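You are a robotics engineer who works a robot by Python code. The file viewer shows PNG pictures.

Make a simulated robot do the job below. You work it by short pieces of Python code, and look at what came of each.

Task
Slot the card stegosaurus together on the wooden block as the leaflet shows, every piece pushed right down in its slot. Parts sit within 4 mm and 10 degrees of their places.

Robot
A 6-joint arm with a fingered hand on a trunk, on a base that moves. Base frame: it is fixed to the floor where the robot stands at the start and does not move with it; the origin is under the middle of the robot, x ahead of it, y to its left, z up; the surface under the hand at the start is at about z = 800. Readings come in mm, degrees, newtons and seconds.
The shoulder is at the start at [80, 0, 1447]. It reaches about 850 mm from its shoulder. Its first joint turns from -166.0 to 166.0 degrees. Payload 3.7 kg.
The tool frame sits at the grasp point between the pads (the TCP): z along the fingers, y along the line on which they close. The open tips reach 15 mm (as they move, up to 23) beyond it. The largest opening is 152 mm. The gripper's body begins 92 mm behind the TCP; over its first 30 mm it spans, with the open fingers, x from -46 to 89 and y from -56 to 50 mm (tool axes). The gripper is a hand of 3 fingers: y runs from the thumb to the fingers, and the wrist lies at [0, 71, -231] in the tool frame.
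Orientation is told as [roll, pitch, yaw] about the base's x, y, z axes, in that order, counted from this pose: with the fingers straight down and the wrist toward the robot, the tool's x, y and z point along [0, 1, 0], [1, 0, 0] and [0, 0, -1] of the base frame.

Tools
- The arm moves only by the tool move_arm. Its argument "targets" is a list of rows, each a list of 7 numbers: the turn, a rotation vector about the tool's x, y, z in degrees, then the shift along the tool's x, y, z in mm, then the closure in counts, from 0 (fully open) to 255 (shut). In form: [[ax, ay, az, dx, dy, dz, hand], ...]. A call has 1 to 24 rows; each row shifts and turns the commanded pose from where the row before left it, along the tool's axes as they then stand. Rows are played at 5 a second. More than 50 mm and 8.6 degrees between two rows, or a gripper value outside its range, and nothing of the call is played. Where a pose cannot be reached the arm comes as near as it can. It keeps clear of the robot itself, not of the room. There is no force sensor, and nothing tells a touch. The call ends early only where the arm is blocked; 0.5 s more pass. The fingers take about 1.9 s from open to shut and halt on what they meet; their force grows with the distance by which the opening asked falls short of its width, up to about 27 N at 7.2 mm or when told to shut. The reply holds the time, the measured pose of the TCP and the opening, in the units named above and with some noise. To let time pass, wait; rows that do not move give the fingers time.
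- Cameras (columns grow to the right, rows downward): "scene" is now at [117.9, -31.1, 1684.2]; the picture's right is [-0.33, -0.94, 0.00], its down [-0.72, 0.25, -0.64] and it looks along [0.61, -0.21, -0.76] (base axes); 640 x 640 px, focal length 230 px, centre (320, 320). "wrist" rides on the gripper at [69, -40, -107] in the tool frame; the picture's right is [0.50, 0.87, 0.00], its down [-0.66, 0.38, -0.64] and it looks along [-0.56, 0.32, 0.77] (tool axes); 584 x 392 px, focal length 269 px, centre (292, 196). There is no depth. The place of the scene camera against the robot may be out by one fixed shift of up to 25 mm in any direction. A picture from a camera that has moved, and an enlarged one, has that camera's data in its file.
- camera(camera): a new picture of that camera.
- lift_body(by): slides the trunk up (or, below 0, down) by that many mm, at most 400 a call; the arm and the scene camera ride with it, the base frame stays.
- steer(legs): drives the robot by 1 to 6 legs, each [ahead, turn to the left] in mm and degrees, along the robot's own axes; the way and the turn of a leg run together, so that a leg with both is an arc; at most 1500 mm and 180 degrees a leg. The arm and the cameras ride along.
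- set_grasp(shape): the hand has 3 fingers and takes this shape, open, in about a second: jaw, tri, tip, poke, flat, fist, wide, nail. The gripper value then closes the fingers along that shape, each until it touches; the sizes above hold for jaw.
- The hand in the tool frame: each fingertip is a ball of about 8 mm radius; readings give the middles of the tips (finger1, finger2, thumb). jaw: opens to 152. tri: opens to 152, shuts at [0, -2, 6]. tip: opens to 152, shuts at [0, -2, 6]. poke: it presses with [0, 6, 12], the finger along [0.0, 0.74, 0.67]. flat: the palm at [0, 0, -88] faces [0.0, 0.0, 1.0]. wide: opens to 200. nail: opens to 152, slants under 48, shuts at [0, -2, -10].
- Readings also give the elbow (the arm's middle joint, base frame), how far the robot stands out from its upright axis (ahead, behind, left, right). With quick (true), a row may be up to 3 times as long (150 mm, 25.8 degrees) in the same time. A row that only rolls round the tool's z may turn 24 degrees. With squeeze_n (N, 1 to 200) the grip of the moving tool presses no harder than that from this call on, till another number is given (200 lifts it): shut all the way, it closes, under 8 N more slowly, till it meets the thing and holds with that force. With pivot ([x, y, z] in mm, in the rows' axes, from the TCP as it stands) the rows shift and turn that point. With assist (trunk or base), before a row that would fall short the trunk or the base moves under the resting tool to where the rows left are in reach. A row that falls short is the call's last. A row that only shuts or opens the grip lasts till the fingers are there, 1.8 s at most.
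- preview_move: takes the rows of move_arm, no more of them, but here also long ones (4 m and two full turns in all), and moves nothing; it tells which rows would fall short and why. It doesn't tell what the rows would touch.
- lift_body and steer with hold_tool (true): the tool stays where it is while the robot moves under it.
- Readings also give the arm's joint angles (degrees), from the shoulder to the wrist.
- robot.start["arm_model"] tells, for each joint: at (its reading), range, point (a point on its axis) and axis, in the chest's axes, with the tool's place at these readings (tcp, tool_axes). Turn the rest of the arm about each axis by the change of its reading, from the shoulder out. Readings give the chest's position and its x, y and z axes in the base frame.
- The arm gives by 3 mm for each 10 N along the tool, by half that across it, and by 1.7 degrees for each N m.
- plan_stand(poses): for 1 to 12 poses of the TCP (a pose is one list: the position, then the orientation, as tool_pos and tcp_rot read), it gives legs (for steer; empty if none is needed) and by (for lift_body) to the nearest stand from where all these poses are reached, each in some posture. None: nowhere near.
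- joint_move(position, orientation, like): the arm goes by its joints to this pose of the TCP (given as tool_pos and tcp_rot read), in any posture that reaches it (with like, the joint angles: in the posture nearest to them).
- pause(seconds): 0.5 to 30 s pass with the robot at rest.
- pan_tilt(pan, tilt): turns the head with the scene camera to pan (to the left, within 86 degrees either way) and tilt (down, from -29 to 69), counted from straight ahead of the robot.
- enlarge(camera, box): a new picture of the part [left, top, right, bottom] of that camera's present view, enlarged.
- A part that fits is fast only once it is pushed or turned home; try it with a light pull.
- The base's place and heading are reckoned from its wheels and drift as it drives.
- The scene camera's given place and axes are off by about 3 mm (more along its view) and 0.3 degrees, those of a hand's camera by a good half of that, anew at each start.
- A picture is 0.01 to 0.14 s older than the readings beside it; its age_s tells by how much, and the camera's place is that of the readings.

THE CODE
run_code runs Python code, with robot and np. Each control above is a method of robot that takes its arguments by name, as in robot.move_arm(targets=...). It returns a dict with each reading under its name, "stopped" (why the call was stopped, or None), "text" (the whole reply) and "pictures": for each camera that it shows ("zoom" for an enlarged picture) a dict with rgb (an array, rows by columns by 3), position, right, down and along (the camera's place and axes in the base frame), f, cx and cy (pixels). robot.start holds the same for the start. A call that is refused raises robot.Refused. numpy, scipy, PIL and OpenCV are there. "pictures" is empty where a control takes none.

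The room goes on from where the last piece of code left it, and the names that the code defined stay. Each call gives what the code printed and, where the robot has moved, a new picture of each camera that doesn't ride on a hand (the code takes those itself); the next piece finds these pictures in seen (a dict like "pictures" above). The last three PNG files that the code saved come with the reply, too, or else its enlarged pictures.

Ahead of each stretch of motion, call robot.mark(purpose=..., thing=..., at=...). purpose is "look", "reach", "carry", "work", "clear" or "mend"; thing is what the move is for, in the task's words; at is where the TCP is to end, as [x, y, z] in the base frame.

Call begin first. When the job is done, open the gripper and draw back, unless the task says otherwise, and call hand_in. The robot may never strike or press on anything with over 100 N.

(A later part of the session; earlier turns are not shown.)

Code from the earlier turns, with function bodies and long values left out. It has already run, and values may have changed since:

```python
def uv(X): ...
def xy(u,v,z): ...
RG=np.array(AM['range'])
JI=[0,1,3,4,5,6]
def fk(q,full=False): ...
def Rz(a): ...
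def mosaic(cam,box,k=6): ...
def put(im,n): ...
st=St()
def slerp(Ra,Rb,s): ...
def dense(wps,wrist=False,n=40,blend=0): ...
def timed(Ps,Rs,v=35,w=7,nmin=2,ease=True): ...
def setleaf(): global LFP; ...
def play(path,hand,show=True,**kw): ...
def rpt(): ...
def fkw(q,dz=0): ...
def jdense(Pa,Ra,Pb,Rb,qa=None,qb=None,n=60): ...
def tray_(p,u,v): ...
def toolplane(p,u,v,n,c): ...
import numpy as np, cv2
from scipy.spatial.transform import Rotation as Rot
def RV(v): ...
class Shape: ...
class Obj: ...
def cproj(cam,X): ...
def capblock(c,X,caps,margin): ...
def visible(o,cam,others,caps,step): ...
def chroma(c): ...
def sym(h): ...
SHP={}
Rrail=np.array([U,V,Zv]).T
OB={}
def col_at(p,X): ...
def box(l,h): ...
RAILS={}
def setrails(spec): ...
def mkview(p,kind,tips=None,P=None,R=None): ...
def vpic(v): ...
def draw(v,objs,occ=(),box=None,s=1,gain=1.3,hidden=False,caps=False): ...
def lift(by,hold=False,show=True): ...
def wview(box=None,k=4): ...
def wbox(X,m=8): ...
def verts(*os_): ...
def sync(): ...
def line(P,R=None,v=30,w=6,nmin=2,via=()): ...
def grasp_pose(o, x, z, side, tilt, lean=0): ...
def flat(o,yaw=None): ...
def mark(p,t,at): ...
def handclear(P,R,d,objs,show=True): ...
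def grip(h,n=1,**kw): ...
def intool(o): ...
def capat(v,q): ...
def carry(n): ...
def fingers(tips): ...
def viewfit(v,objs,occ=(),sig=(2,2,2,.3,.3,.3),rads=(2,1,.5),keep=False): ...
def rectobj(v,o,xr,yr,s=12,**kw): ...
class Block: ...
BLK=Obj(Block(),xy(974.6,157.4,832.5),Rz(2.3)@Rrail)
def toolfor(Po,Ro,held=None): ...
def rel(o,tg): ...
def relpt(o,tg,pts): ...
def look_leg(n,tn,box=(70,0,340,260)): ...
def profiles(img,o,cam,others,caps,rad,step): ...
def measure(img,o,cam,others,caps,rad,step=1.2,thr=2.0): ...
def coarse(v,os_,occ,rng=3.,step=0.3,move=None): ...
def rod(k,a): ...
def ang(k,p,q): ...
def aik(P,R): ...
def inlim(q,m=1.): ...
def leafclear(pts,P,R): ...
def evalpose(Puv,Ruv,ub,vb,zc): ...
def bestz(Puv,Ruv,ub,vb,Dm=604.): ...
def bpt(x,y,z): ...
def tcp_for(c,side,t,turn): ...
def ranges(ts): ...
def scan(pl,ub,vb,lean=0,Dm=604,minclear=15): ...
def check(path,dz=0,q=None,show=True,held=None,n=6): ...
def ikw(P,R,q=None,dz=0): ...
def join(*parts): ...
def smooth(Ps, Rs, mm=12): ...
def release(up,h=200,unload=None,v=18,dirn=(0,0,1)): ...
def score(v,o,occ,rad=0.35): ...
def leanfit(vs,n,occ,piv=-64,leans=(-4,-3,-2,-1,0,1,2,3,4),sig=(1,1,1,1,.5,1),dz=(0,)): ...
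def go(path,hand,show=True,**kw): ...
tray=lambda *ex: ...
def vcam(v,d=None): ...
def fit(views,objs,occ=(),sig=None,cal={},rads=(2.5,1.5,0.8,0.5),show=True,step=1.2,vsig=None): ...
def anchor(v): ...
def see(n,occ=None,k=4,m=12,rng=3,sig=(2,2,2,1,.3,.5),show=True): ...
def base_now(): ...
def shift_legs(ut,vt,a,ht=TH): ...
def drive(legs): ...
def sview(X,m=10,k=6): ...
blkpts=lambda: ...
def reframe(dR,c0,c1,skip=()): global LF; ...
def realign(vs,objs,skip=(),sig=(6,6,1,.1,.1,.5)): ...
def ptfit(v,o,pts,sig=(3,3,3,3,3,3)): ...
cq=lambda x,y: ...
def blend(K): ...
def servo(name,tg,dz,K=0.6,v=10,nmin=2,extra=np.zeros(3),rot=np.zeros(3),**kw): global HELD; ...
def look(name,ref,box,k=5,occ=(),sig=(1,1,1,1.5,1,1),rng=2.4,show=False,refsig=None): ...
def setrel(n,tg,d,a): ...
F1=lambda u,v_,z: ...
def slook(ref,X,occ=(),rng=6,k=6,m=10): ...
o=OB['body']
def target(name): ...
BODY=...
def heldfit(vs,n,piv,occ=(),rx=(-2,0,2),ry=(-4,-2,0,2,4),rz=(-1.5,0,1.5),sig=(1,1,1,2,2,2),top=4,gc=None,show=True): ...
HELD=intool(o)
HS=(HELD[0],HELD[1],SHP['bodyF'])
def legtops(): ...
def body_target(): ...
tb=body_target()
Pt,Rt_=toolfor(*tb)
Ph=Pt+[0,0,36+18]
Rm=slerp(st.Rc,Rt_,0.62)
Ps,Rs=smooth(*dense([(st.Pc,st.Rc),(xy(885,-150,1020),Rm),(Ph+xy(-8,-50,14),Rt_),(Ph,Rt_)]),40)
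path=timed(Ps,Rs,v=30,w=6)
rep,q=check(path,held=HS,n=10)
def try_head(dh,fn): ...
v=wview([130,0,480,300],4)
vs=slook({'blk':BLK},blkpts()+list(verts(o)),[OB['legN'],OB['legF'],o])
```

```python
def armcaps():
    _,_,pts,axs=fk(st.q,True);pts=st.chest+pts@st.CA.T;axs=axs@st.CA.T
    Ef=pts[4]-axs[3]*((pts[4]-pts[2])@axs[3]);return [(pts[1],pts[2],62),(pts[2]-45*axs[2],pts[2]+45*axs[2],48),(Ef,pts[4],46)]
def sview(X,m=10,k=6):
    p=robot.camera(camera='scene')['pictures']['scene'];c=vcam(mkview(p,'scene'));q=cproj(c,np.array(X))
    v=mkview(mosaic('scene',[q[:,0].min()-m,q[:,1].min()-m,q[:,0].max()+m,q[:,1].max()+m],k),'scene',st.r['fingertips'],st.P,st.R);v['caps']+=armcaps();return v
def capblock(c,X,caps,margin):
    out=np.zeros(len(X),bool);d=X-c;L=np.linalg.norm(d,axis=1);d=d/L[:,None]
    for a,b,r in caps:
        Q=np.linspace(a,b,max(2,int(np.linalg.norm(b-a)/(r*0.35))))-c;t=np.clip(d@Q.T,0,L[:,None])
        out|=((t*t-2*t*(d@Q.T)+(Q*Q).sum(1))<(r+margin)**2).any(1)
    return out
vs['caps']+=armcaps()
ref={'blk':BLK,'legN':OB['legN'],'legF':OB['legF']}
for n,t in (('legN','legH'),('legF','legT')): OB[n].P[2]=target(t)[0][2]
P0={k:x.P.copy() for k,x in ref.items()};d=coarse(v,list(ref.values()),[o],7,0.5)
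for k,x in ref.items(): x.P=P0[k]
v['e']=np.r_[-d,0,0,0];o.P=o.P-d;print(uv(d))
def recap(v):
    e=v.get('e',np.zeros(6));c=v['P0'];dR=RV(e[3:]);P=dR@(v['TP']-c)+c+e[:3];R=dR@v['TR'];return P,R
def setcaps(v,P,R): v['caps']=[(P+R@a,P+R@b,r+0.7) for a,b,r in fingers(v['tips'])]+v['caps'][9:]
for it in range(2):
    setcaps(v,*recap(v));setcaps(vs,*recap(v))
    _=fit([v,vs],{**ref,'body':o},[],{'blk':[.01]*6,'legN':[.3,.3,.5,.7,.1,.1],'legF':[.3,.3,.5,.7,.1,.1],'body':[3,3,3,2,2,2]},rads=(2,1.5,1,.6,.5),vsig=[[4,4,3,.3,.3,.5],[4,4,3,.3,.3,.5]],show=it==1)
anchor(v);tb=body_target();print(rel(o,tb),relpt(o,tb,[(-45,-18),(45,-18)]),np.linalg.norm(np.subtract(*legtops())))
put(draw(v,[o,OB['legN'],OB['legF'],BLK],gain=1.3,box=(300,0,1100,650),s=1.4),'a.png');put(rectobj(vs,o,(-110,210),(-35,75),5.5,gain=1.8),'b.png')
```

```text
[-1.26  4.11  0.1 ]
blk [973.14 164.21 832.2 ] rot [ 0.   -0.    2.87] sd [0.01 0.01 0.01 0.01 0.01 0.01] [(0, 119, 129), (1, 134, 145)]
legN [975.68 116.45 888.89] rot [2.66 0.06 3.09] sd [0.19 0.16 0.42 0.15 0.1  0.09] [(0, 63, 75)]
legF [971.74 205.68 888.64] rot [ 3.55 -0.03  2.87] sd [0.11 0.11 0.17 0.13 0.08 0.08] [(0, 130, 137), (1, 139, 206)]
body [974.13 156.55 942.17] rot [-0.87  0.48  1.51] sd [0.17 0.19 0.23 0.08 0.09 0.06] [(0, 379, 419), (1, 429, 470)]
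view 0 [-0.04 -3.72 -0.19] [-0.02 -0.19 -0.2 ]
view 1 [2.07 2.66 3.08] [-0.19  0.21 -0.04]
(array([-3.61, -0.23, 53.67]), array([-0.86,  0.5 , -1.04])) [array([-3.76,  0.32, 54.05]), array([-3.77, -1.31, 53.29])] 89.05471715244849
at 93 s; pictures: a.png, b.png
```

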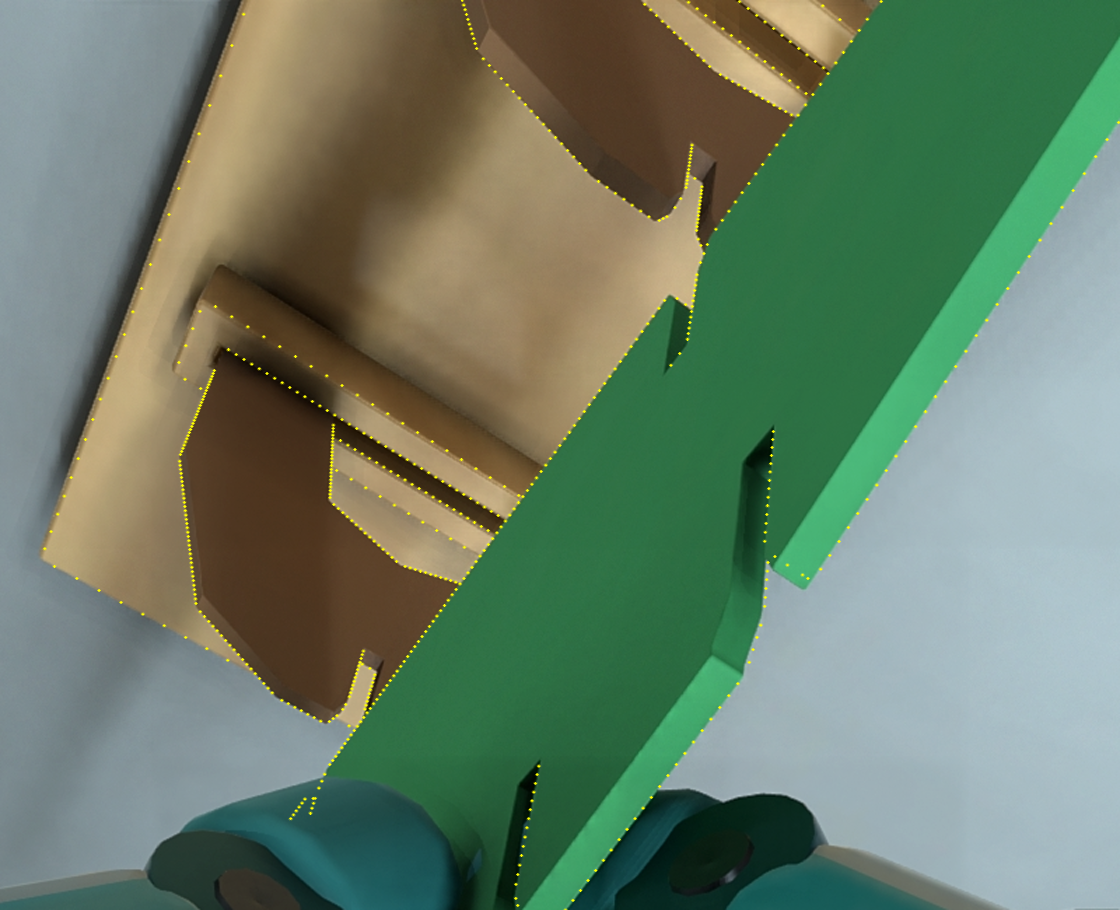

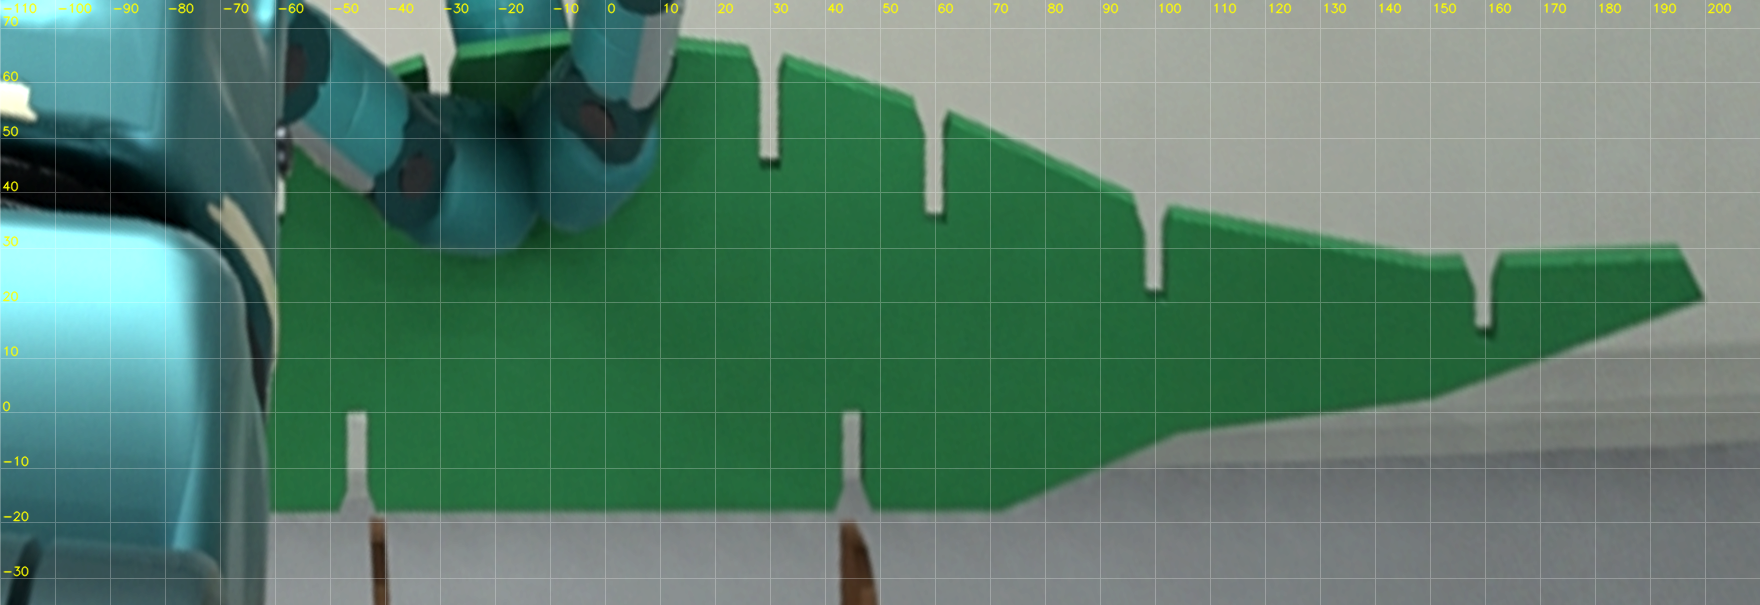

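```python
BODY=[p for p in BODY if p!=(170,9.4)];i=BODY.index((199.3,20.4));BODY[i:i+1]=[(199.8,20.4),(150,2.3)];BODY=[(x,13.7) if (x,y) in ((158.2,15),(161.8,15)) else (x,y) for x,y in BODY]
o.shape=SHP['bodyF']=Shape(BODY)
ASM=['legN','legF']
def shift_asm(v,extra=()):
    """move the assembly into the frame of this hand picture"""
    e=v['e'].copy();c=v['P0'];Pb=BLK.P.copy();P1=RV(e[3:]).T@(Pb-c-e[:3])+c;dR=RV([0,0,-e[5]])
    for x in [BLK]+[OB[k] for k in list(ASM)+list(extra)]: x.P=dR@(x.P-Pb)+P1;x.R=dR@x.R
    st.P=dR@(st.P-Pb)+P1;st.R=dR@st.R;print('block',uv(BLK.P))
shift_asm(v,['body'])
def look2(name,ref,box,refsig,piv,k=4,rng=3,X=None,show=False,sig=(2,2,2,2,2,2),occ=(),scene=True):
    o=OB[name];v=wview(box,k);allo=list(ref.values())+list(occ)
    carry(name);heldfit([v],name,piv,occ=allo,rx=(-1.5,0,1.5),ry=(-1.5,0,1.5),rz=(-1.2,0,1.2),top=2,show=show)
    P0={k_:x.P.copy() for k_,x in ref.items()};d=coarse(v,list(ref.values()),allo+[o],rng,0.4)
    for k_,x in ref.items(): x.P=P0[k_]
    v['e']=np.r_[-d,0,0,0];o.P=o.P-d;views=[v];vs=None
    if scene:
        vs=slook({k_:x for k_,x in ref.items() if k_ in ('blk','body')},X if X is not None else blkpts()+list(verts(o)),allo+[o],rng=7);views.append(vs)
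    for it in range(2):
        for w_ in views: setcaps(w_,*recap(v))
        fit(views,{**ref,name:o},occ,{**refsig,name:list(sig)},rads=(1.2,.8,.5,.4),vsig=[[2,2,2,.25,.25,.35],[4,4,3,.3,.3,.5]][:len(views)],show=show and it==1)
    anchor(v);print('view err',uv(v['e'][:3]),uv(v['e'][3:]),'P-cmd',uv(st.P-st.Pc));return v,vs
mark('work','body piece, down onto the legs',Pt)
tb=body_target();servo('body',tb,53.7,K=0.7,rot=(0,0,-0.5),nmin=1)
lift(-14);carry('body')
RS={'blk':[.01]*6,'legN':[.3,.3,.3,.7,.1,.1],'legF':[.3,.3,.3,.7,.1,.1]}
v,vs=look2('body',ref,[130,0,480,300],RS,(-15,56))
tb=body_target();print(rel(o,tb),relpt(o,tb,[(-45,-18),(45,-18)]),np.linalg.norm(np.subtract(*legtops())))
put(draw(v,[o,OB['legN'],OB['legF'],BLK],gain=1.3,box=(300,0,1100,650),s=1.2),'a.png');put(rectobj(vs,o,(-70,70),(-45,15),9,gain=1.8),'b.png')
```

```text
block [971.95 167.89 832.57]
  rows 1 maxD 589.4 viol 0.0 leaf 44 wall 73 elbowz 1091 jump 0
t 93.7 P [ 969.42  146.64 1003.98] P-cmd [ 0.36 -0.27  1.08] rot-cmd [0.03 0.4  0.06] w 3.4 tips [[6.5, 4.1, 4.4], [-4.3, 3.1, 5.6], [0.4, -11.3, 5.2]] q [-7.1, 66.7, 0.0, 41.6, 11.3, -66.7, -170.0] chest [ 241.95  -14.32 1277.8 ]
t 94.6 P [967.8  146.91 990.89] P-cmd [-1.26  0.    1.99] rot-cmd [ 0.1   0.26 -0.03] w 3.4 tips [[6.5, 4.1, 4.4], [-4.3, 3.1, 5.6], [0.4, -11.3, 5.2]] q [-7.1, 66.8, 0.0, 41.8, 11.3, -66.9, -169.9] chest [ 241.02  -13.8  1261.2 ]
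scene shift at objects [ 0.07  4.15 -1.04]
view err [ 0.09  1.05 -0.43] [-0.09 -0.23 -0.07] P-cmd [-0.73  0.98  1.22]
(array([ 1.01,  0.6 , 40.91]), array([ 0.01,  0.03, -0.59])) [array([ 1.01,  1.07, 40.94]), array([ 1.  ,  0.14, 40.89])] 89.08194302225773
at 95 s; pictures: scene, a.png, b.png
```

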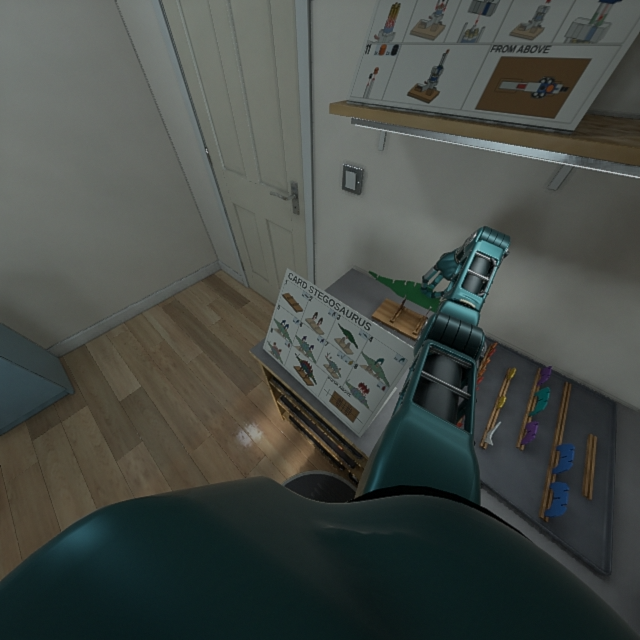

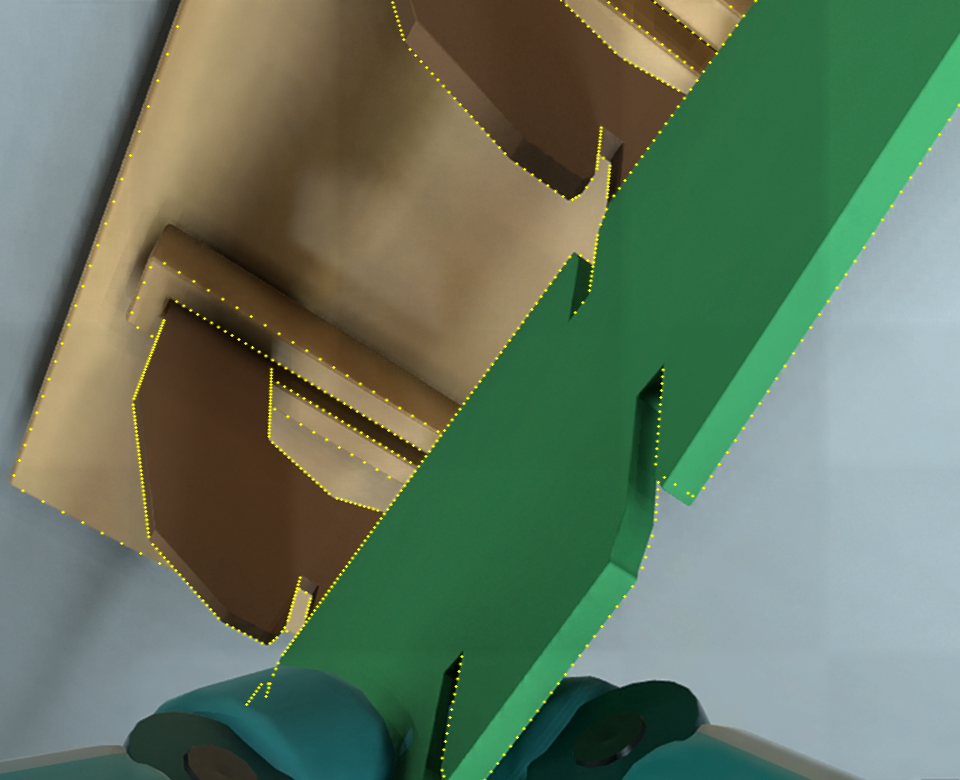

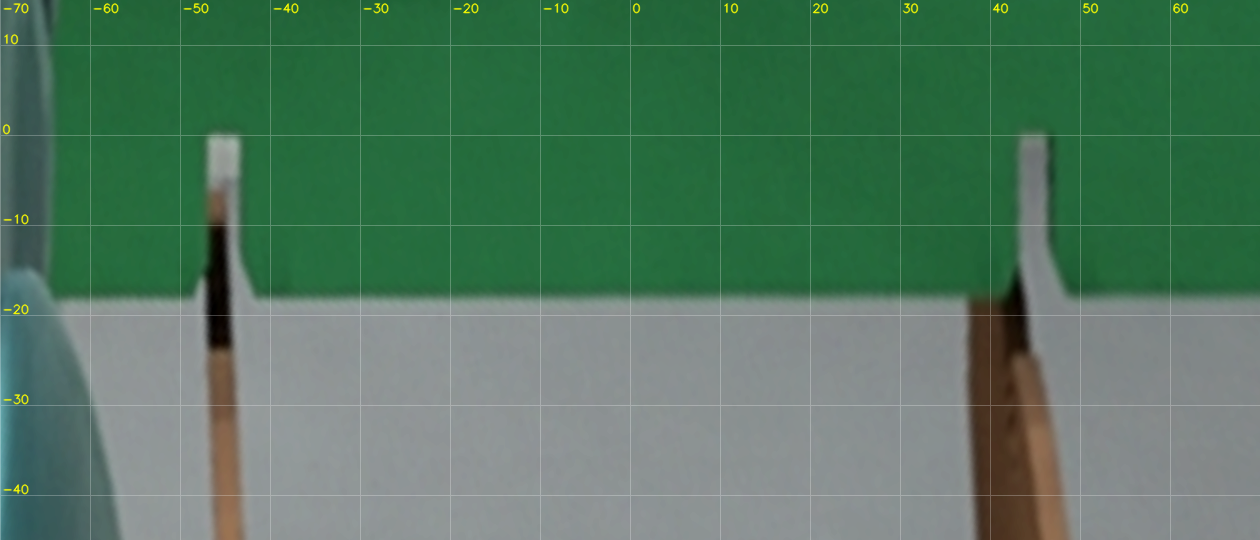

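```python
servo('body',tb,11,K=0.5,v=6,extra=np.array([0.8,0,0]),rot=(0,0,-0.4))
v,vs=look2('body',ref,[130,0,480,300],RS,(-15,56))
t0_=target('body');print(rel(o,t0_),[rel(OB[n],target(t)) for n,t in (('legN','legH'),('legF','legT'))],'grip',st.R.T@(o.P+o.R@[-15,0,56]-st.P))
put(draw(v,[o,OB['legN'],OB['legF'],BLK],gain=1.3,box=(300,0,1100,650),s=1.0),'a.png')
```

```text
rows 7 maxD 593.4 viol 0.0 leaf 26 wall 72 elbowz 1068 jump 1
t 96.4 P [969.34 146.78 963.44] P-cmd [ 0.36 -0.87  3.25] rot-cmd [ 0.17 -0.04 -0.1 ] w 3.3 tips [[6.5, 4.1, 4.4], [-4.3, 3.1, 5.6], [0.4, -11.3, 5.2]] q [-7.1, 65.5, 0.0, 38.8, 11.8, -62.6, -171.0] chest [ 241.35  -13.42 1262.6 ]
scene shift at objects [ 0.1   4.23 -0.94]
view err [-0.62  1.22  0.77] [-0.11 -0.14 -0.05] P-cmd [0.01 0.23 3.72]
(array([-3.23, -0.02, 14.96]), array([ 0.35,  0.34, -0.92])) [(array([ 0.11, -2.83,  0.06]), array([2.71, 0.02, 0.07])), (array([ 0.58, -3.73,  0.19]), array([ 3.71, -0.23, -0.07]))] grip [-0.55 -4.14  4.4 ]
at 96 s; pictures: scene, a.png
```

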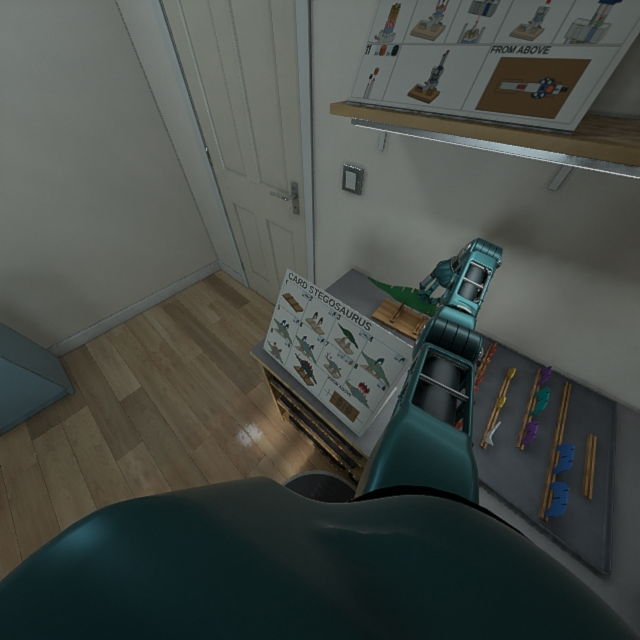

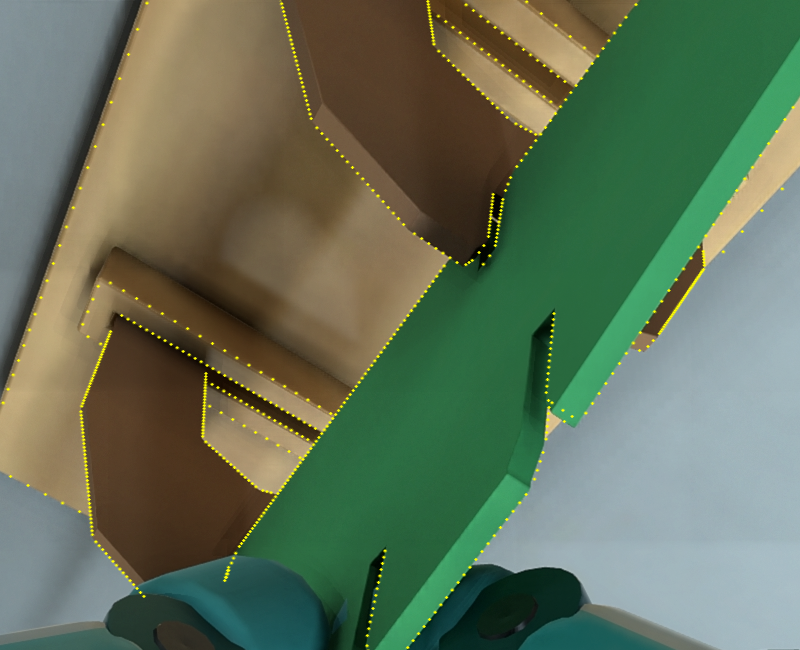

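```python
import inspect
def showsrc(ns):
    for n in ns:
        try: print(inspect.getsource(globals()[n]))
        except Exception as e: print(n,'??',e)
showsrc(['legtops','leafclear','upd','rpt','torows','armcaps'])
print({k:(np.round(uv(o.P),1).tolist()) for k,o in OB.items()})
print(SHP.keys(), RS, ref.keys(), tb)
w=robot.camera(camera='wrist')['pictures']['wrist'];put(np.asarray(w['rgb']),'w.png')
vs=sview(blkpts()+list(verts(OB['body'])))
put(draw(vs,[BLK,OB['body'],OB['legN'],OB['legF']]),'s.png')
```

```text
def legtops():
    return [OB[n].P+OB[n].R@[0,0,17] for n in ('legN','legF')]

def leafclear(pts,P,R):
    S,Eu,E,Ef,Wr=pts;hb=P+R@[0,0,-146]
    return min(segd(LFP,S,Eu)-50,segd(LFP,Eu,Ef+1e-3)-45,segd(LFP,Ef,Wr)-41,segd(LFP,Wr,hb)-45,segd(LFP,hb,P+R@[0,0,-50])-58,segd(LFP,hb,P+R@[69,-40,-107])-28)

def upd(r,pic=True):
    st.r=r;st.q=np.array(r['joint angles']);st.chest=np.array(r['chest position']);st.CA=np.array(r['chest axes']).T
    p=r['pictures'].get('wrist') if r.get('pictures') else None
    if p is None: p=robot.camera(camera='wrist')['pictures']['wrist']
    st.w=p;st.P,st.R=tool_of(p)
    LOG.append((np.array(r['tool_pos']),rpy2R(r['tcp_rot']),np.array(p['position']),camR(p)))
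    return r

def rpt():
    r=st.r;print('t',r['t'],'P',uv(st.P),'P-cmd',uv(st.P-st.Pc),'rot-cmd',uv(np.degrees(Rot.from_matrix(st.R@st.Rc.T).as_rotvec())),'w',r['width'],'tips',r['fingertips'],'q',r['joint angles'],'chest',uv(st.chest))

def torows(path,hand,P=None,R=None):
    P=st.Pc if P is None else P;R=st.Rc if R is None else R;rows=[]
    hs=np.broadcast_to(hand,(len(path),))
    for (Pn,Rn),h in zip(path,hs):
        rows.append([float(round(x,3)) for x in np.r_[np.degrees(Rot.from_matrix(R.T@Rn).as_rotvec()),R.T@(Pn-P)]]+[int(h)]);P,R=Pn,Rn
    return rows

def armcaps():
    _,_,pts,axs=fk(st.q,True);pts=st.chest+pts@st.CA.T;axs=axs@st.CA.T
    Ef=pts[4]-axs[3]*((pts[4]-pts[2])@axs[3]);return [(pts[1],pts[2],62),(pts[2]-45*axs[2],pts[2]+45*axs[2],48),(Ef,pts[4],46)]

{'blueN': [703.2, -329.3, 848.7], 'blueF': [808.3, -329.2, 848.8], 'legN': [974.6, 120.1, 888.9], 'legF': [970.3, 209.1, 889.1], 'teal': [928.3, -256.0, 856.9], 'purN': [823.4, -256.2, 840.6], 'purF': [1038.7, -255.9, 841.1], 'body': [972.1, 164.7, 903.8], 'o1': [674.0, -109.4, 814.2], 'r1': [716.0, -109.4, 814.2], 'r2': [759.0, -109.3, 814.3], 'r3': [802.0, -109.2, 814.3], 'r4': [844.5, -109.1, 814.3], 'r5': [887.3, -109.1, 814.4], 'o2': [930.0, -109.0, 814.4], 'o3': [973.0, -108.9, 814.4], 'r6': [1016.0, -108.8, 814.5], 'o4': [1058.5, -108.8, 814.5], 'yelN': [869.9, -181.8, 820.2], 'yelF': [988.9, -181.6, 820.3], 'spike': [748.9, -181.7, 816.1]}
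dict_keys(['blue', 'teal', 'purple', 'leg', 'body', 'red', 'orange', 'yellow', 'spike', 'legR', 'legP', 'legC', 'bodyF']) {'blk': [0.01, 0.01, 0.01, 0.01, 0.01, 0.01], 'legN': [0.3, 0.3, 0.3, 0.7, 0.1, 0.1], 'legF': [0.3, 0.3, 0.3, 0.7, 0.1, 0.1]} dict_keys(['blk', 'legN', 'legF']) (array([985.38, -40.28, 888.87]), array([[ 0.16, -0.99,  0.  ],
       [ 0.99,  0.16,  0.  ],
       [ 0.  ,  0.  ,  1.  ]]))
at 96 s; pictures: w.png, s.png
```

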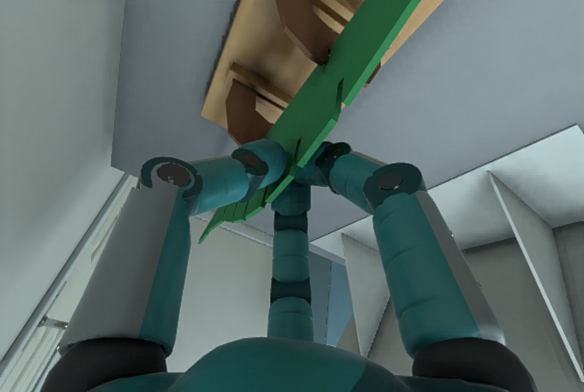

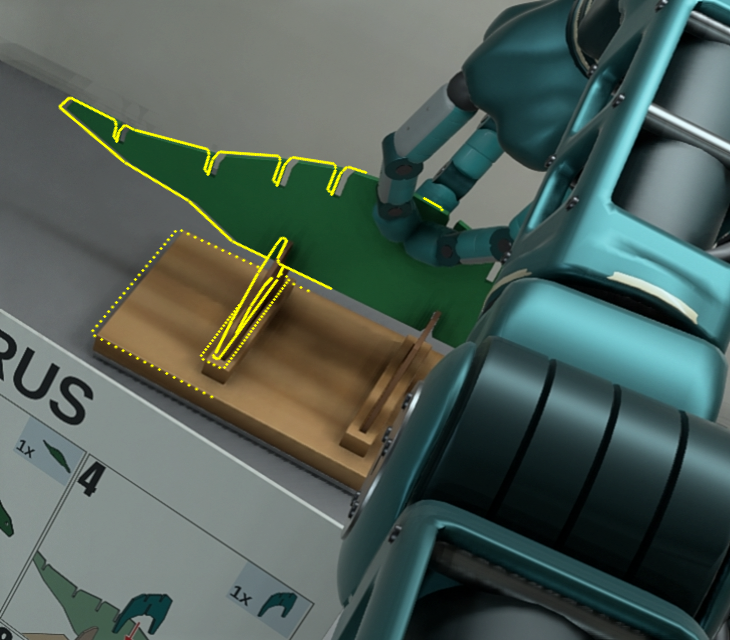

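```python
o=OB['body']
v,vs=look2('body',ref,[190,0,440,150],RS,(-15,56),k=5)
print(rel(o,target('body')))
for n,t in (('legN','legH'),('legF','legT')): print(n,rel(OB[n],target(t)))
put(draw(v,[],s=1,gain=1.6),'w.png');put(draw(v,[o,OB['legN'],OB['legF'],BLK],gain=1.6),'w2.png')
print(SHP['body'].p.round(1).tolist());print(OB['legN'].shape.p.round(1).tolist())
```

```text
scene shift at objects [ 0.07  4.22 -0.9 ]
view err [-0.62  1.08  0.6 ] [-0.07 -0.13 -0.05] P-cmd [0.01 0.15 3.62]
(array([-3.25,  0.01, 14.86]), array([ 0.34,  0.21, -0.92]))
legN (array([ 0.08, -2.85, -0.04]), array([ 2.75, -0.01, -0.  ]))
legF (array([ 0.54, -3.77,  0.17]), array([ 3.74, -0.29, -0.09]))
[[-172.3, -16.5], [-147.0, -17.0], [-125.7, -10.1], [-100.0, -6.0], [-76.0, -16.0], [-48.4, -18.0], [-46.8, -14.0], [-46.8, 0.0], [-43.2, 0.0], [-43.2, -14.0], [-41.6, -18.0], [41.6, -18.0], [43.2, -14.0], [43.2, 0.0], [46.8, 0.0], [46.8, -14.0], [48.4, -18.0], [76.0, -16.0], [104.6, -3.7], [170.0, 9.4], [199.3, 20.4], [195.5, 28.1], [163.4, 26.6], [161.8, 22.7], [161.8, 15.0], [158.2, 15.0], [158.2, 22.5], [156.6, 26.4], [150.0, 26.1], [103.4, 35.7], [101.8, 32.0], [101.8, 20.3], [98.2, 20.3], [98.2, 32.5], [96.6, 37.5], [63.4, 52.3], [61.8, 49.5], [61.8, 34.2], [58.2, 34.2], [58.2, 50.3], [56.6, 55.1], [33.4, 62.9], [31.8, 59.8], [31.8, 44.2], [28.2, 44.2], [28.2, 60.3], [26.6, 64.6], [3.4, 67.6], [1.8, 63.7], [1.8, 48.0], [-1.8, 48.0], [-1.8, 63.7], [-3.4, 67.6], [-26.6, 64.6], [-28.2, 60.3], [-28.2, 44.2], [-31.8, 44.2], [-31.8, 59.8], [-33.4, 62.9], [-56.6, 55.1], [-58.2, 50.3], [-58.2, 34.2], [-61.8, 34.2], [-61.8, 49.5], [-63.4, 52.3], [-100.6, 31.7], [-102.2, 26.3], [-102.2, 15.0], [-105.8, 15.0], [-105.8, 25.6], [-107.4, 28.7], [-132.0, 17.8], [-156.2, 13.9], [-176.4, -4.1]]
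[[0.0, -26.0], [15.0, -32.0], [22.0, -70.0], [42.0, -70.0], [40.0, -25.0], [28.0, 8.0], [12.0, 18.0], [3.4, 18.0], [1.8, 14.0], [1.8, 0.0], [-1.8, 0.0], [-1.8, 14.0], [-3.4, 18.0], [-12.0, 18.0], [-28.0, 8.0], [-40.0, -25.0], [-42.0, -70.0], [-22.0, -70.0], [-15.0, -32.0]]
at 96 s; pictures: w.png, w2.png
```

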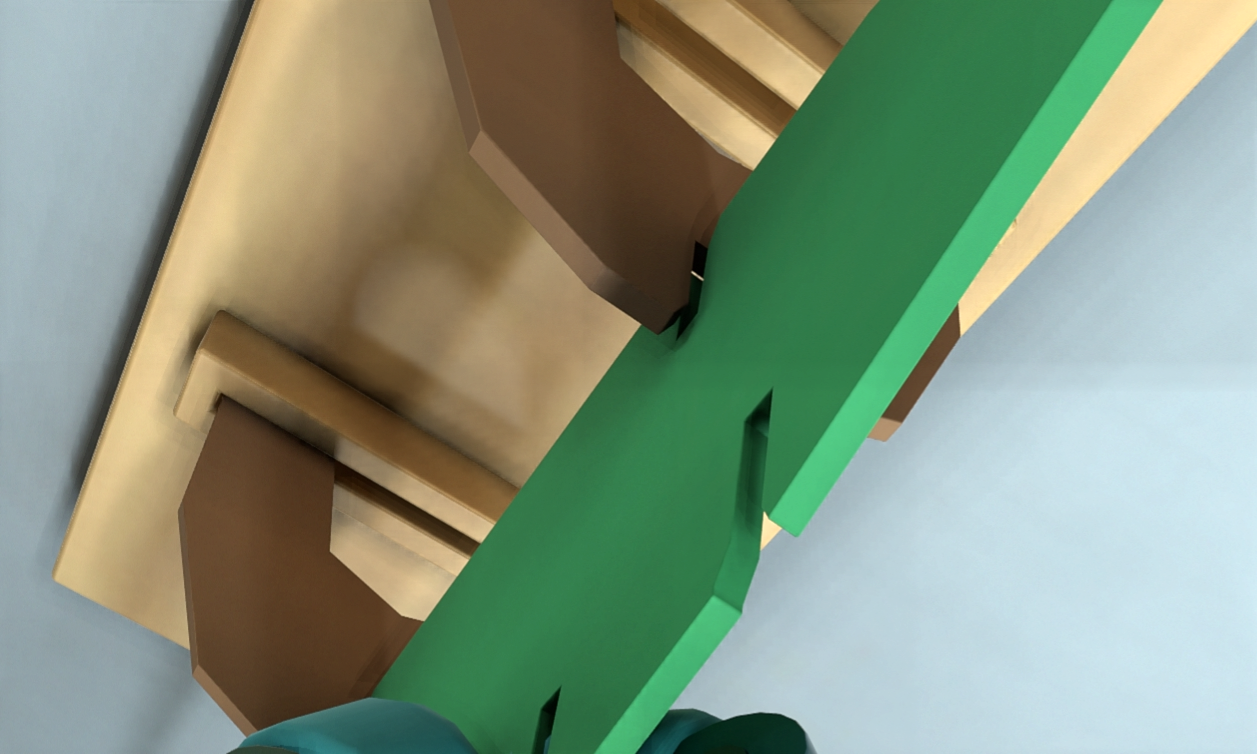

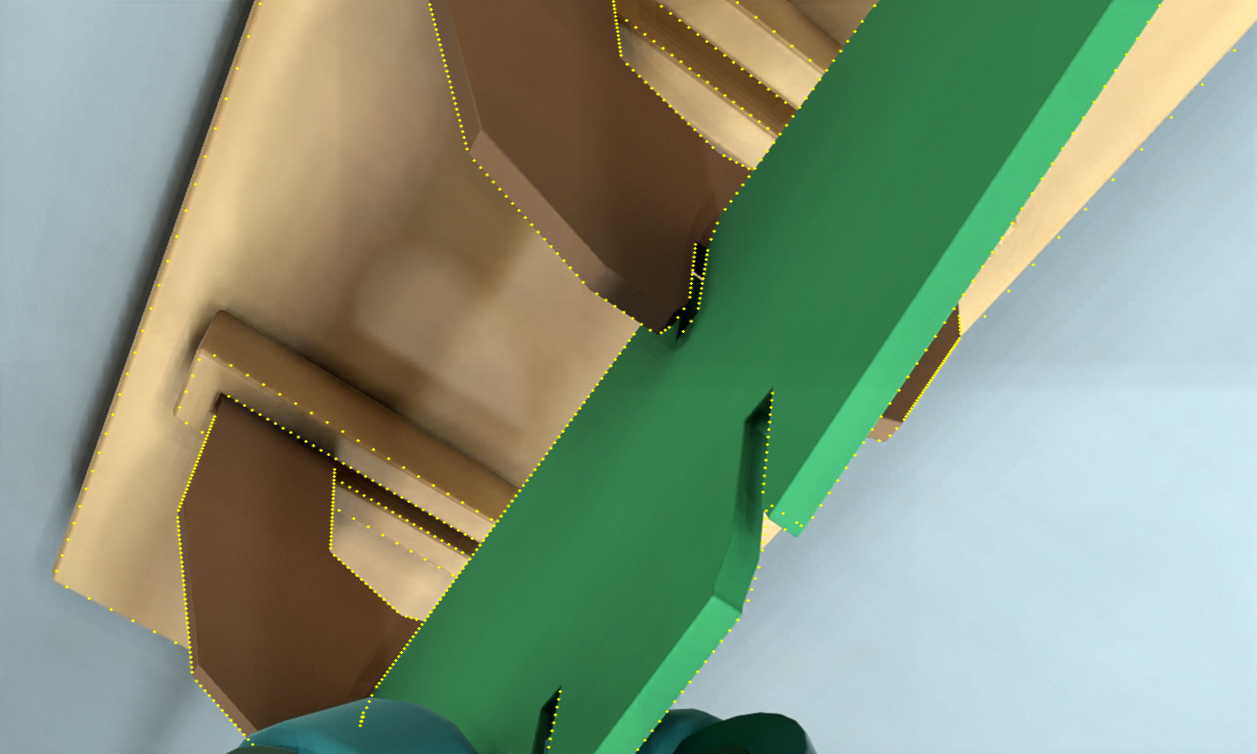

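```python
tb=target('body');HELD=intool(o)
print('P-cmd',uv(st.P-st.Pc),'rot',uv(np.degrees(Rot.from_matrix(st.R@st.Rc.T).as_rotvec())), st.q, RG[JI])
Pt,Rt=toolfor(tb[0]+tb[1]@[0,-0.3,0],tb[1]@RV([0,0,-0.3]))
print(uv(Pt),uv(st.Pc),uv(np.degrees(Rot.from_matrix(Rt@st.Rc.T).as_rotvec())))
for dzt in (0,-8,-15):
    path=line(Pt+[0,0,-3],Rt,v=6,via=[(Pt+[0,0,11],Rt)])
    rep,_=check(path,dz=dzt,show=False);print(np.round(rep[:,-1],1),np.round(rep[:,-2],1))
```

```text
P-cmd [0.01 0.15 3.62] rot [ 0.1  -0.17 -0.16] [  -7.1   65.5    0.    38.8   11.8  -62.6 -171. ] [[-164.  164.]
 [ -66.  124.]
 [   2.  147.]
 [-164.  164.]
 [-115.   55.]
 [-172.  172.]]
[968.96 150.79 948.87] [968.98 147.66 960.2 ] [ 0.33 -0.5   0.46]
  rows 5 maxD 594.4 viol 0.0 leaf 21 wall 72 elbowz 1062 jump 1
[-171.3 -171.5 -171.8 -172.  -172. ] [-61.8 -61.3 -60.4 -59.7 -59.3]
  rows 5 maxD 593.2 viol 0.0 leaf 16 wall 72 elbowz 1056 jump 1
[-171.  -171.2 -171.5 -171.6 -171.7] [-63.1 -62.6 -61.7 -61.  -60.7]
  rows 5 maxD 592.1 viol 0.0 leaf 12 wall 72 elbowz 1051 jump 1
[-170.8 -171.  -171.2 -171.3 -171.4] [-64.1 -63.6 -62.8 -62.2 -61.9]
at 96 s; pictures: none, as the robot has not moved
```

```python
mark('work','green body: push down onto the legs',Pt)
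path=line(Pt+[0,0,-2],Rt,v=4,via=[(Pt+[0,0,11.5],Rt)])
r=go(path,255);carry('body')
v,vs=look2('body',ref,[190,0,440,150],RS,(-15,56),k=5)
print(rel(o,target('body')))
for n,t in (('legN','legH'),('legF','legT')): print(n,rel(OB[n],target(t)))
put(draw(v,[o,OB['legN'],OB['legF'],BLK],gain=1.6),'w2.png');put(draw(vs,[o,OB['legN'],OB['legF'],BLK],gain=1.4),'s.png')
```

```text
t 98.3 P [969.93 150.64 948.65] P-cmd [ 0.97 -0.15  1.78] rot-cmd [ 0.1   0.18 -0.07] w 3.7 tips [[6.5, 4.1, 4.4], [-4.3, 3.1, 5.6], [0.4, -11.3, 5.2]] q [-7.2, 64.5, 0.0, 37.5, 12.7, -60.0, -172.0] chest [ 241.77  -13.44 1262.6 ]
scene shift at objects [ 0.08  4.18 -0.94]
view err [-2.26 -0.24 -0.07] [ 0.09 -0.28  0.01] P-cmd [-0.92 -0.28  1.63]
(array([-0.58,  1.  ,  0.84]), array([ 0.68, -0.22, -0.13]))
legN (array([-0.35, -2.81,  0.11]), array([ 2.97,  0.08, -0.09]))
legF (array([-0.03, -3.5 ,  0.08]), array([ 1.62, -0.19, -0.13]))
at 98 s; pictures: scene, w2.png, s.png
```

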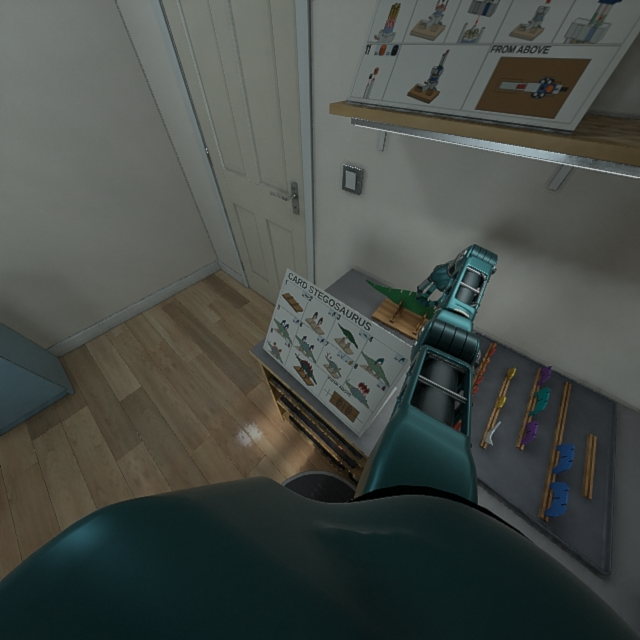

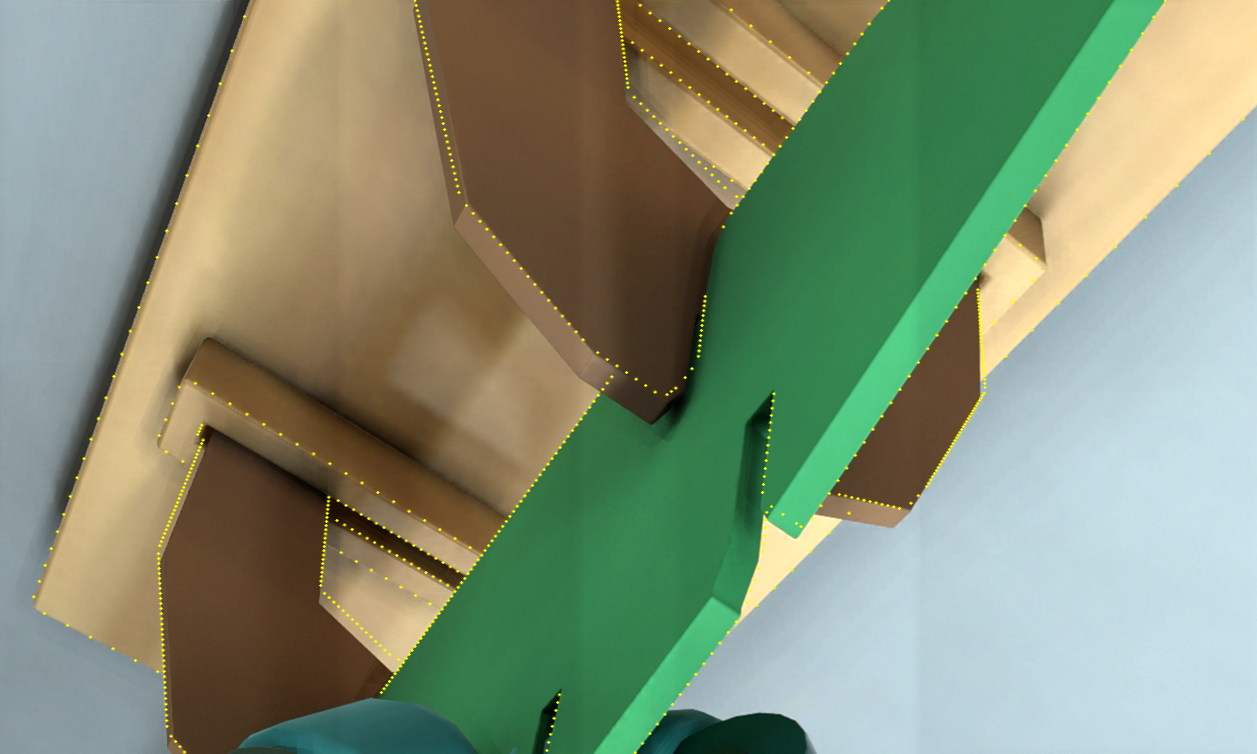

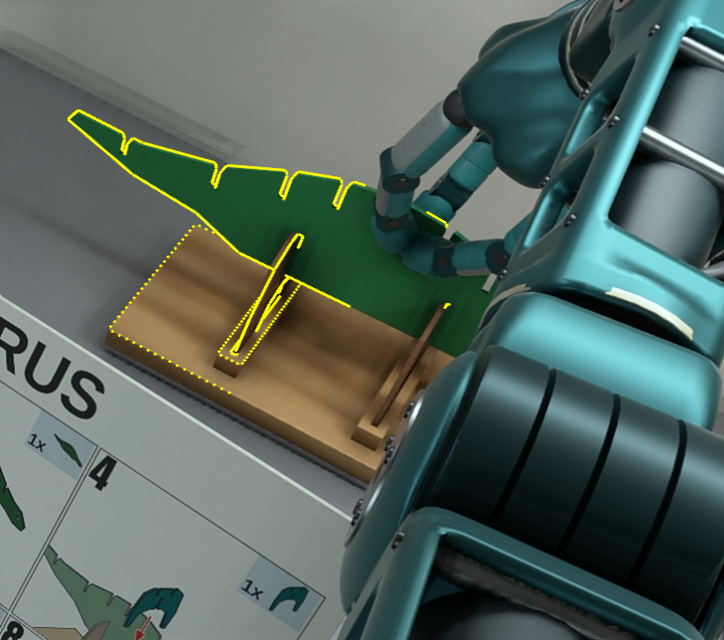

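```python
for n,t in (('legN','legH'),('legF','legT')):
    P_,R_=target(t);OB[n].R=R_@RV([0.5,0,0]);OB[n].P=P_+R_@[0,-0.5,0]
RS2={'blk':[.01]*6,'legN':[.4,.5,.2,.7,.1,.1],'legF':[.4,.5,.2,.7,.1,.1]}
for i in range(2):
    v,vs=look2('body',ref,[190,0,440,150],RS2,(-15,56),k=5)
    print(rel(o,target('body')))
    for n,t in (('legN','legH'),('legF','legT')): print(n,rel(OB[n],target(t)))
put(draw(v,[o,OB['legN'],OB['legF'],BLK],gain=1.6),'w2.png')
```

```text
scene shift at objects [-0.01  4.15 -0.85]
view err [-1.11 -0.24  0.08] [ 0.05 -0.13 -0.07] P-cmd [ 0.16 -0.26  1.84]
(array([-0.16,  0.29,  0.14]), array([ 0.69, -0.08, -0.22]))
legN (array([-0.21, -0.34,  0.01]), array([ 0.64,  0.03, -0.05]))
legF (array([-0.11, -0.21,  0.07]), array([ 0.69, -0.13, -0.01]))
scene shift at objects [ 0.01  4.16 -0.87]
view err [-1.27 -0.25  0.1 ] [ 0.05 -0.17 -0.08] P-cmd [ 0.07 -0.25  1.83]
(array([-0.17,  0.33,  0.15]), array([ 0.66, -0.08, -0.23]))
legN (array([-0.25, -0.34,  0.03]), array([ 0.65,  0.03, -0.08]))
legF (array([-0.19, -0.23,  0.12]), array([ 0.66, -0.22, -0.01]))
at 98 s; pictures: w2.png
```

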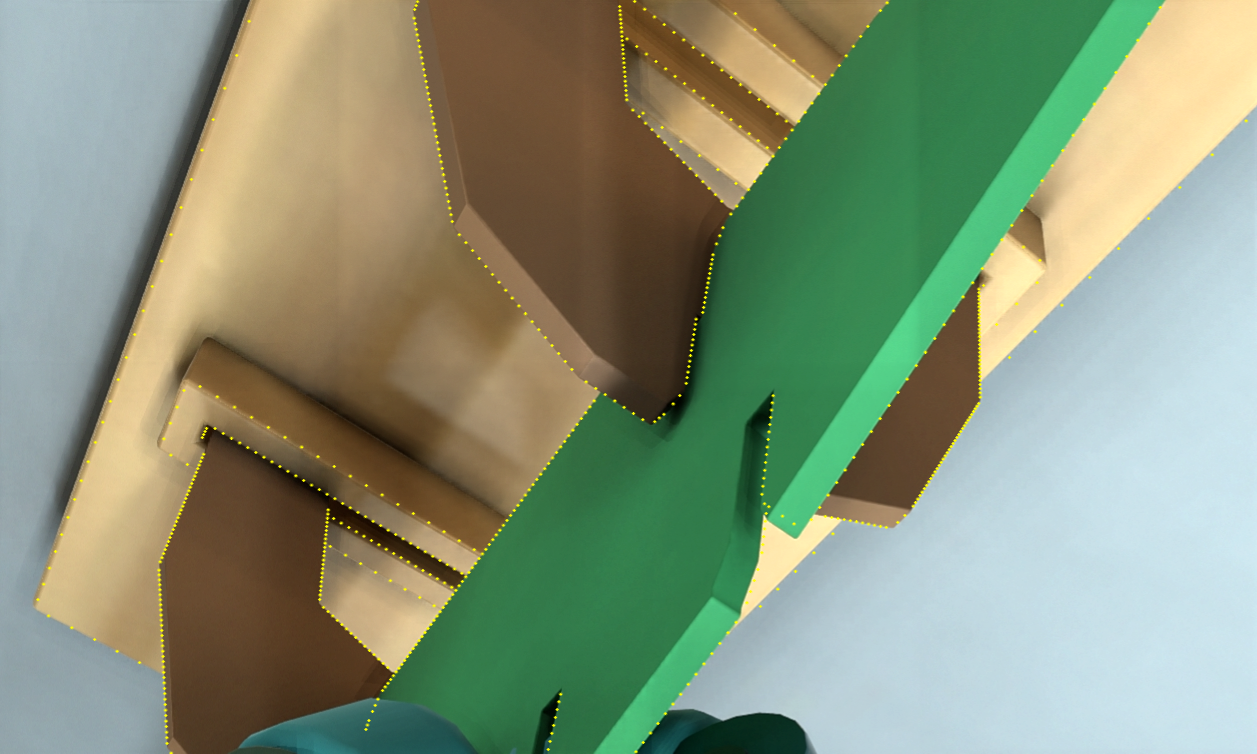

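```python
for k in ('teal','blue','purple','red','orange','yellow','spike'): print(k,SHP[k].p.round(1).tolist())
for k in ('teal','blueN','blueF','purN','purF'): print(k,uv(OB[k].P),np.degrees(Rot.from_matrix(Rrail.T@OB[k].R).as_rotvec()))
print({k:(uv(r_.P).round(1).tolist(),r_.shape.p.round(1).tolist()) for k,r_ in RAILS.items()})
im=np.full((700,1500,3),255,np.uint8)
for i,k in enumerate(('teal','blue','purple')):
    p=SHP[k].p*[4.5,-4.5]+[250+i*500,120];cv2.polylines(im,[p.astype(np.int32)],True,(0,0,0),1,cv2.LINE_AA)
for i,k in enumerate(('red','orange','yellow','spike')):
    p=SHP[k].p*[4.5,-4.5]+[200+i*370,580];cv2.polylines(im,[p.astype(np.int32)],True,(0,0,0),1,cv2.LINE_AA)
put(im,'shp.png')
```

```text
teal [[1.8, 0.0], [1.8, -16.0], [3.4, -20.0], [12.2, -20.0], [29.0, -28.0], [34.6, -53.5], [42.6, -53.5], [46.0, -26.5], [40.0, 7.0], [24.0, 16.0], [19.4, 16.0], [17.8, 12.0], [17.8, 5.0], [14.2, 5.0], [14.2, 12.0], [12.6, 16.0], [-12.6, 16.0], [-14.2, 12.0], [-14.2, 5.0], [-17.8, 5.0], [-17.8, 12.0], [-19.4, 16.0], [-24.0, 16.0], [-40.0, 7.0], [-46.0, -26.5], [-42.6, -53.5], [-34.6, -53.5], [-29.0, -28.0], [-12.2, -20.0], [-3.4, -20.0], [-1.8, -16.0], [-1.8, 0.0]]
blue [[1.8, 0.0], [1.8, -16.0], [3.4, -20.0], [12.2, -20.0], [24.0, -28.0], [30.0, -46.3], [38.4, -46.3], [41.0, -21.6], [34.7, 7.0], [24.0, 16.0], [19.4, 16.0], [17.8, 12.0], [17.8, 5.0], [14.2, 5.0], [14.2, 12.0], [12.6, 16.0], [-12.6, 16.0], [-14.2, 12.0], [-14.2, 5.0], [-17.8, 5.0], [-17.8, 12.0], [-19.4, 16.0], [-24.0, 16.0], [-34.7, 7.0], [-41.0, -21.6], [-38.4, -46.3], [-30.0, -46.3], [-24.0, -28.0], [-12.2, -20.0], [-3.4, -20.0], [-1.8, -16.0], [-1.8, 0.0]]
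purple [[1.8, 0.0], [1.8, -16.0], [3.4, -20.0], [12.2, -20.0], [23.3, -37.0], [32.5, -37.0], [35.0, -16.7], [29.0, 7.0], [24.0, 16.0], [19.4, 16.0], [17.8, 12.0], [17.8, 5.0], [14.2, 5.0], [14.2, 12.0], [12.6, 16.0], [-12.6, 16.0], [-14.2, 12.0], [-14.2, 5.0], [-17.8, 5.0], [-17.8, 12.0], [-19.4, 16.0], [-24.0, 16.0], [-29.0, 7.0], [-35.0, -16.7], [-32.5, -37.0], [-23.3, -37.0], [-12.2, -20.0], [-3.4, -20.0], [-1.8, -16.0], [-1.8, 0.0]]
red [[1.8, 0.0], [1.8, -7.0], [3.4, -11.0], [10.0, -11.0], [12.9, 18.0], [0.0, 41.7], [-12.9, 18.0], [-10.0, -11.0], [-3.4, -11.0], [-1.8, -7.0], [-1.8, 0.0]]
orange [[1.8, 0.0], [1.8, -7.0], [3.4, -11.0], [10.0, -11.0], [11.9, 11.4], [0.0, 29.8], [-11.9, 11.4], [-10.0, -11.0], [-3.4, -11.0], [-1.8, -7.0], [-1.8, 0.0]]
yellow [[1.8, 0.0], [1.8, -13.0], [3.4, -17.0], [15.0, -17.0], [22.6, -6.0], [20.5, 7.8], [10.0, 16.0], [-10.0, 16.0], [-20.5, 7.8], [-22.6, -6.0], [-15.0, -17.0], [-3.4, -17.0], [-1.8, -13.0], [-1.8, 0.0]]
spike [[1.8, 0.0], [1.8, -9.0], [3.4, -13.0], [13.5, -13.0], [17.5, 2.0], [36.0, 39.5], [8.5, 16.0], [0.0, 15.0], [-8.5, 16.0], [-36.0, 39.5], [-17.5, 2.0], [-13.5, -13.0], [-3.4, -13.0], [-1.8, -9.0], [-1.8, 0.0]]
teal [ 928.29 -255.99  856.93] [ 0.25 -0.05 -0.03]
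blueN [ 703.15 -329.28  848.67] [-0.08 -0.03  0.06]
blueF [ 808.34 -329.23  848.78] [ 0.21 -0.    0.08]
purN [ 823.38 -256.18  840.63] [-0.14 -0.11  0.06]
purF [1038.66 -255.93  841.1 ] [0.12 0.01 0.23]
{'r1R': ([864.6, -113.8, 801.0], [[-212.5, 0.0], [212.5, 0.0], [212.5, 6.0], [-212.5, 6.0]]), 'r1L': ([864.5, -104.6, 801.0], [[-212.5, 0.0], [212.5, 0.0], [212.5, 6.0], [-212.5, 6.0]]), 'r2R': ([864.5, -187.8, 801.0], [[-150.0, 0.0], [150.0, 0.0], [150.0, 8.0], [-150.0, 8.0]]), 'r2L': ([864.4, -178.6, 801.0], [[-150.0, 0.0], [150.0, 0.0], [150.0, 8.0], [-150.0, 8.0]]), 'r3R': ([926.9, -262.0, 801.0], [[-151.0, 0.0], [151.0, 0.0], [151.0, 9.0], [-151.0, 9.0]]), 'r3L': ([926.9, -252.8, 801.0], [[-151.0, 0.0], [151.0, 0.0], [151.0, 9.0], [-151.0, 9.0]]), 'r4R': ([865.8, -334.3, 801.0], [[-212.5, 0.0], [212.5, 0.0], [212.5, 9.5], [-212.5, 9.5]]), 'r4L': ([865.8, -325.1, 801.0], [[-212.5, 0.0], [212.5, 0.0], [212.5, 9.5], [-212.5, 9.5]]), 'r5R': ([854.7, -405.5, 801.0], [[-89.0, 0.0], [89.0, 0.0], [89.0, 9.5], [-89.0, 9.5]]), 'r5L': ([854.7, -396.3, 801.0], [[-89.0, 0.0], [89.0, 0.0], [89.0, 9.5], [-89.0, 9.5]])}
at 98 s; pictures: shp.png
```

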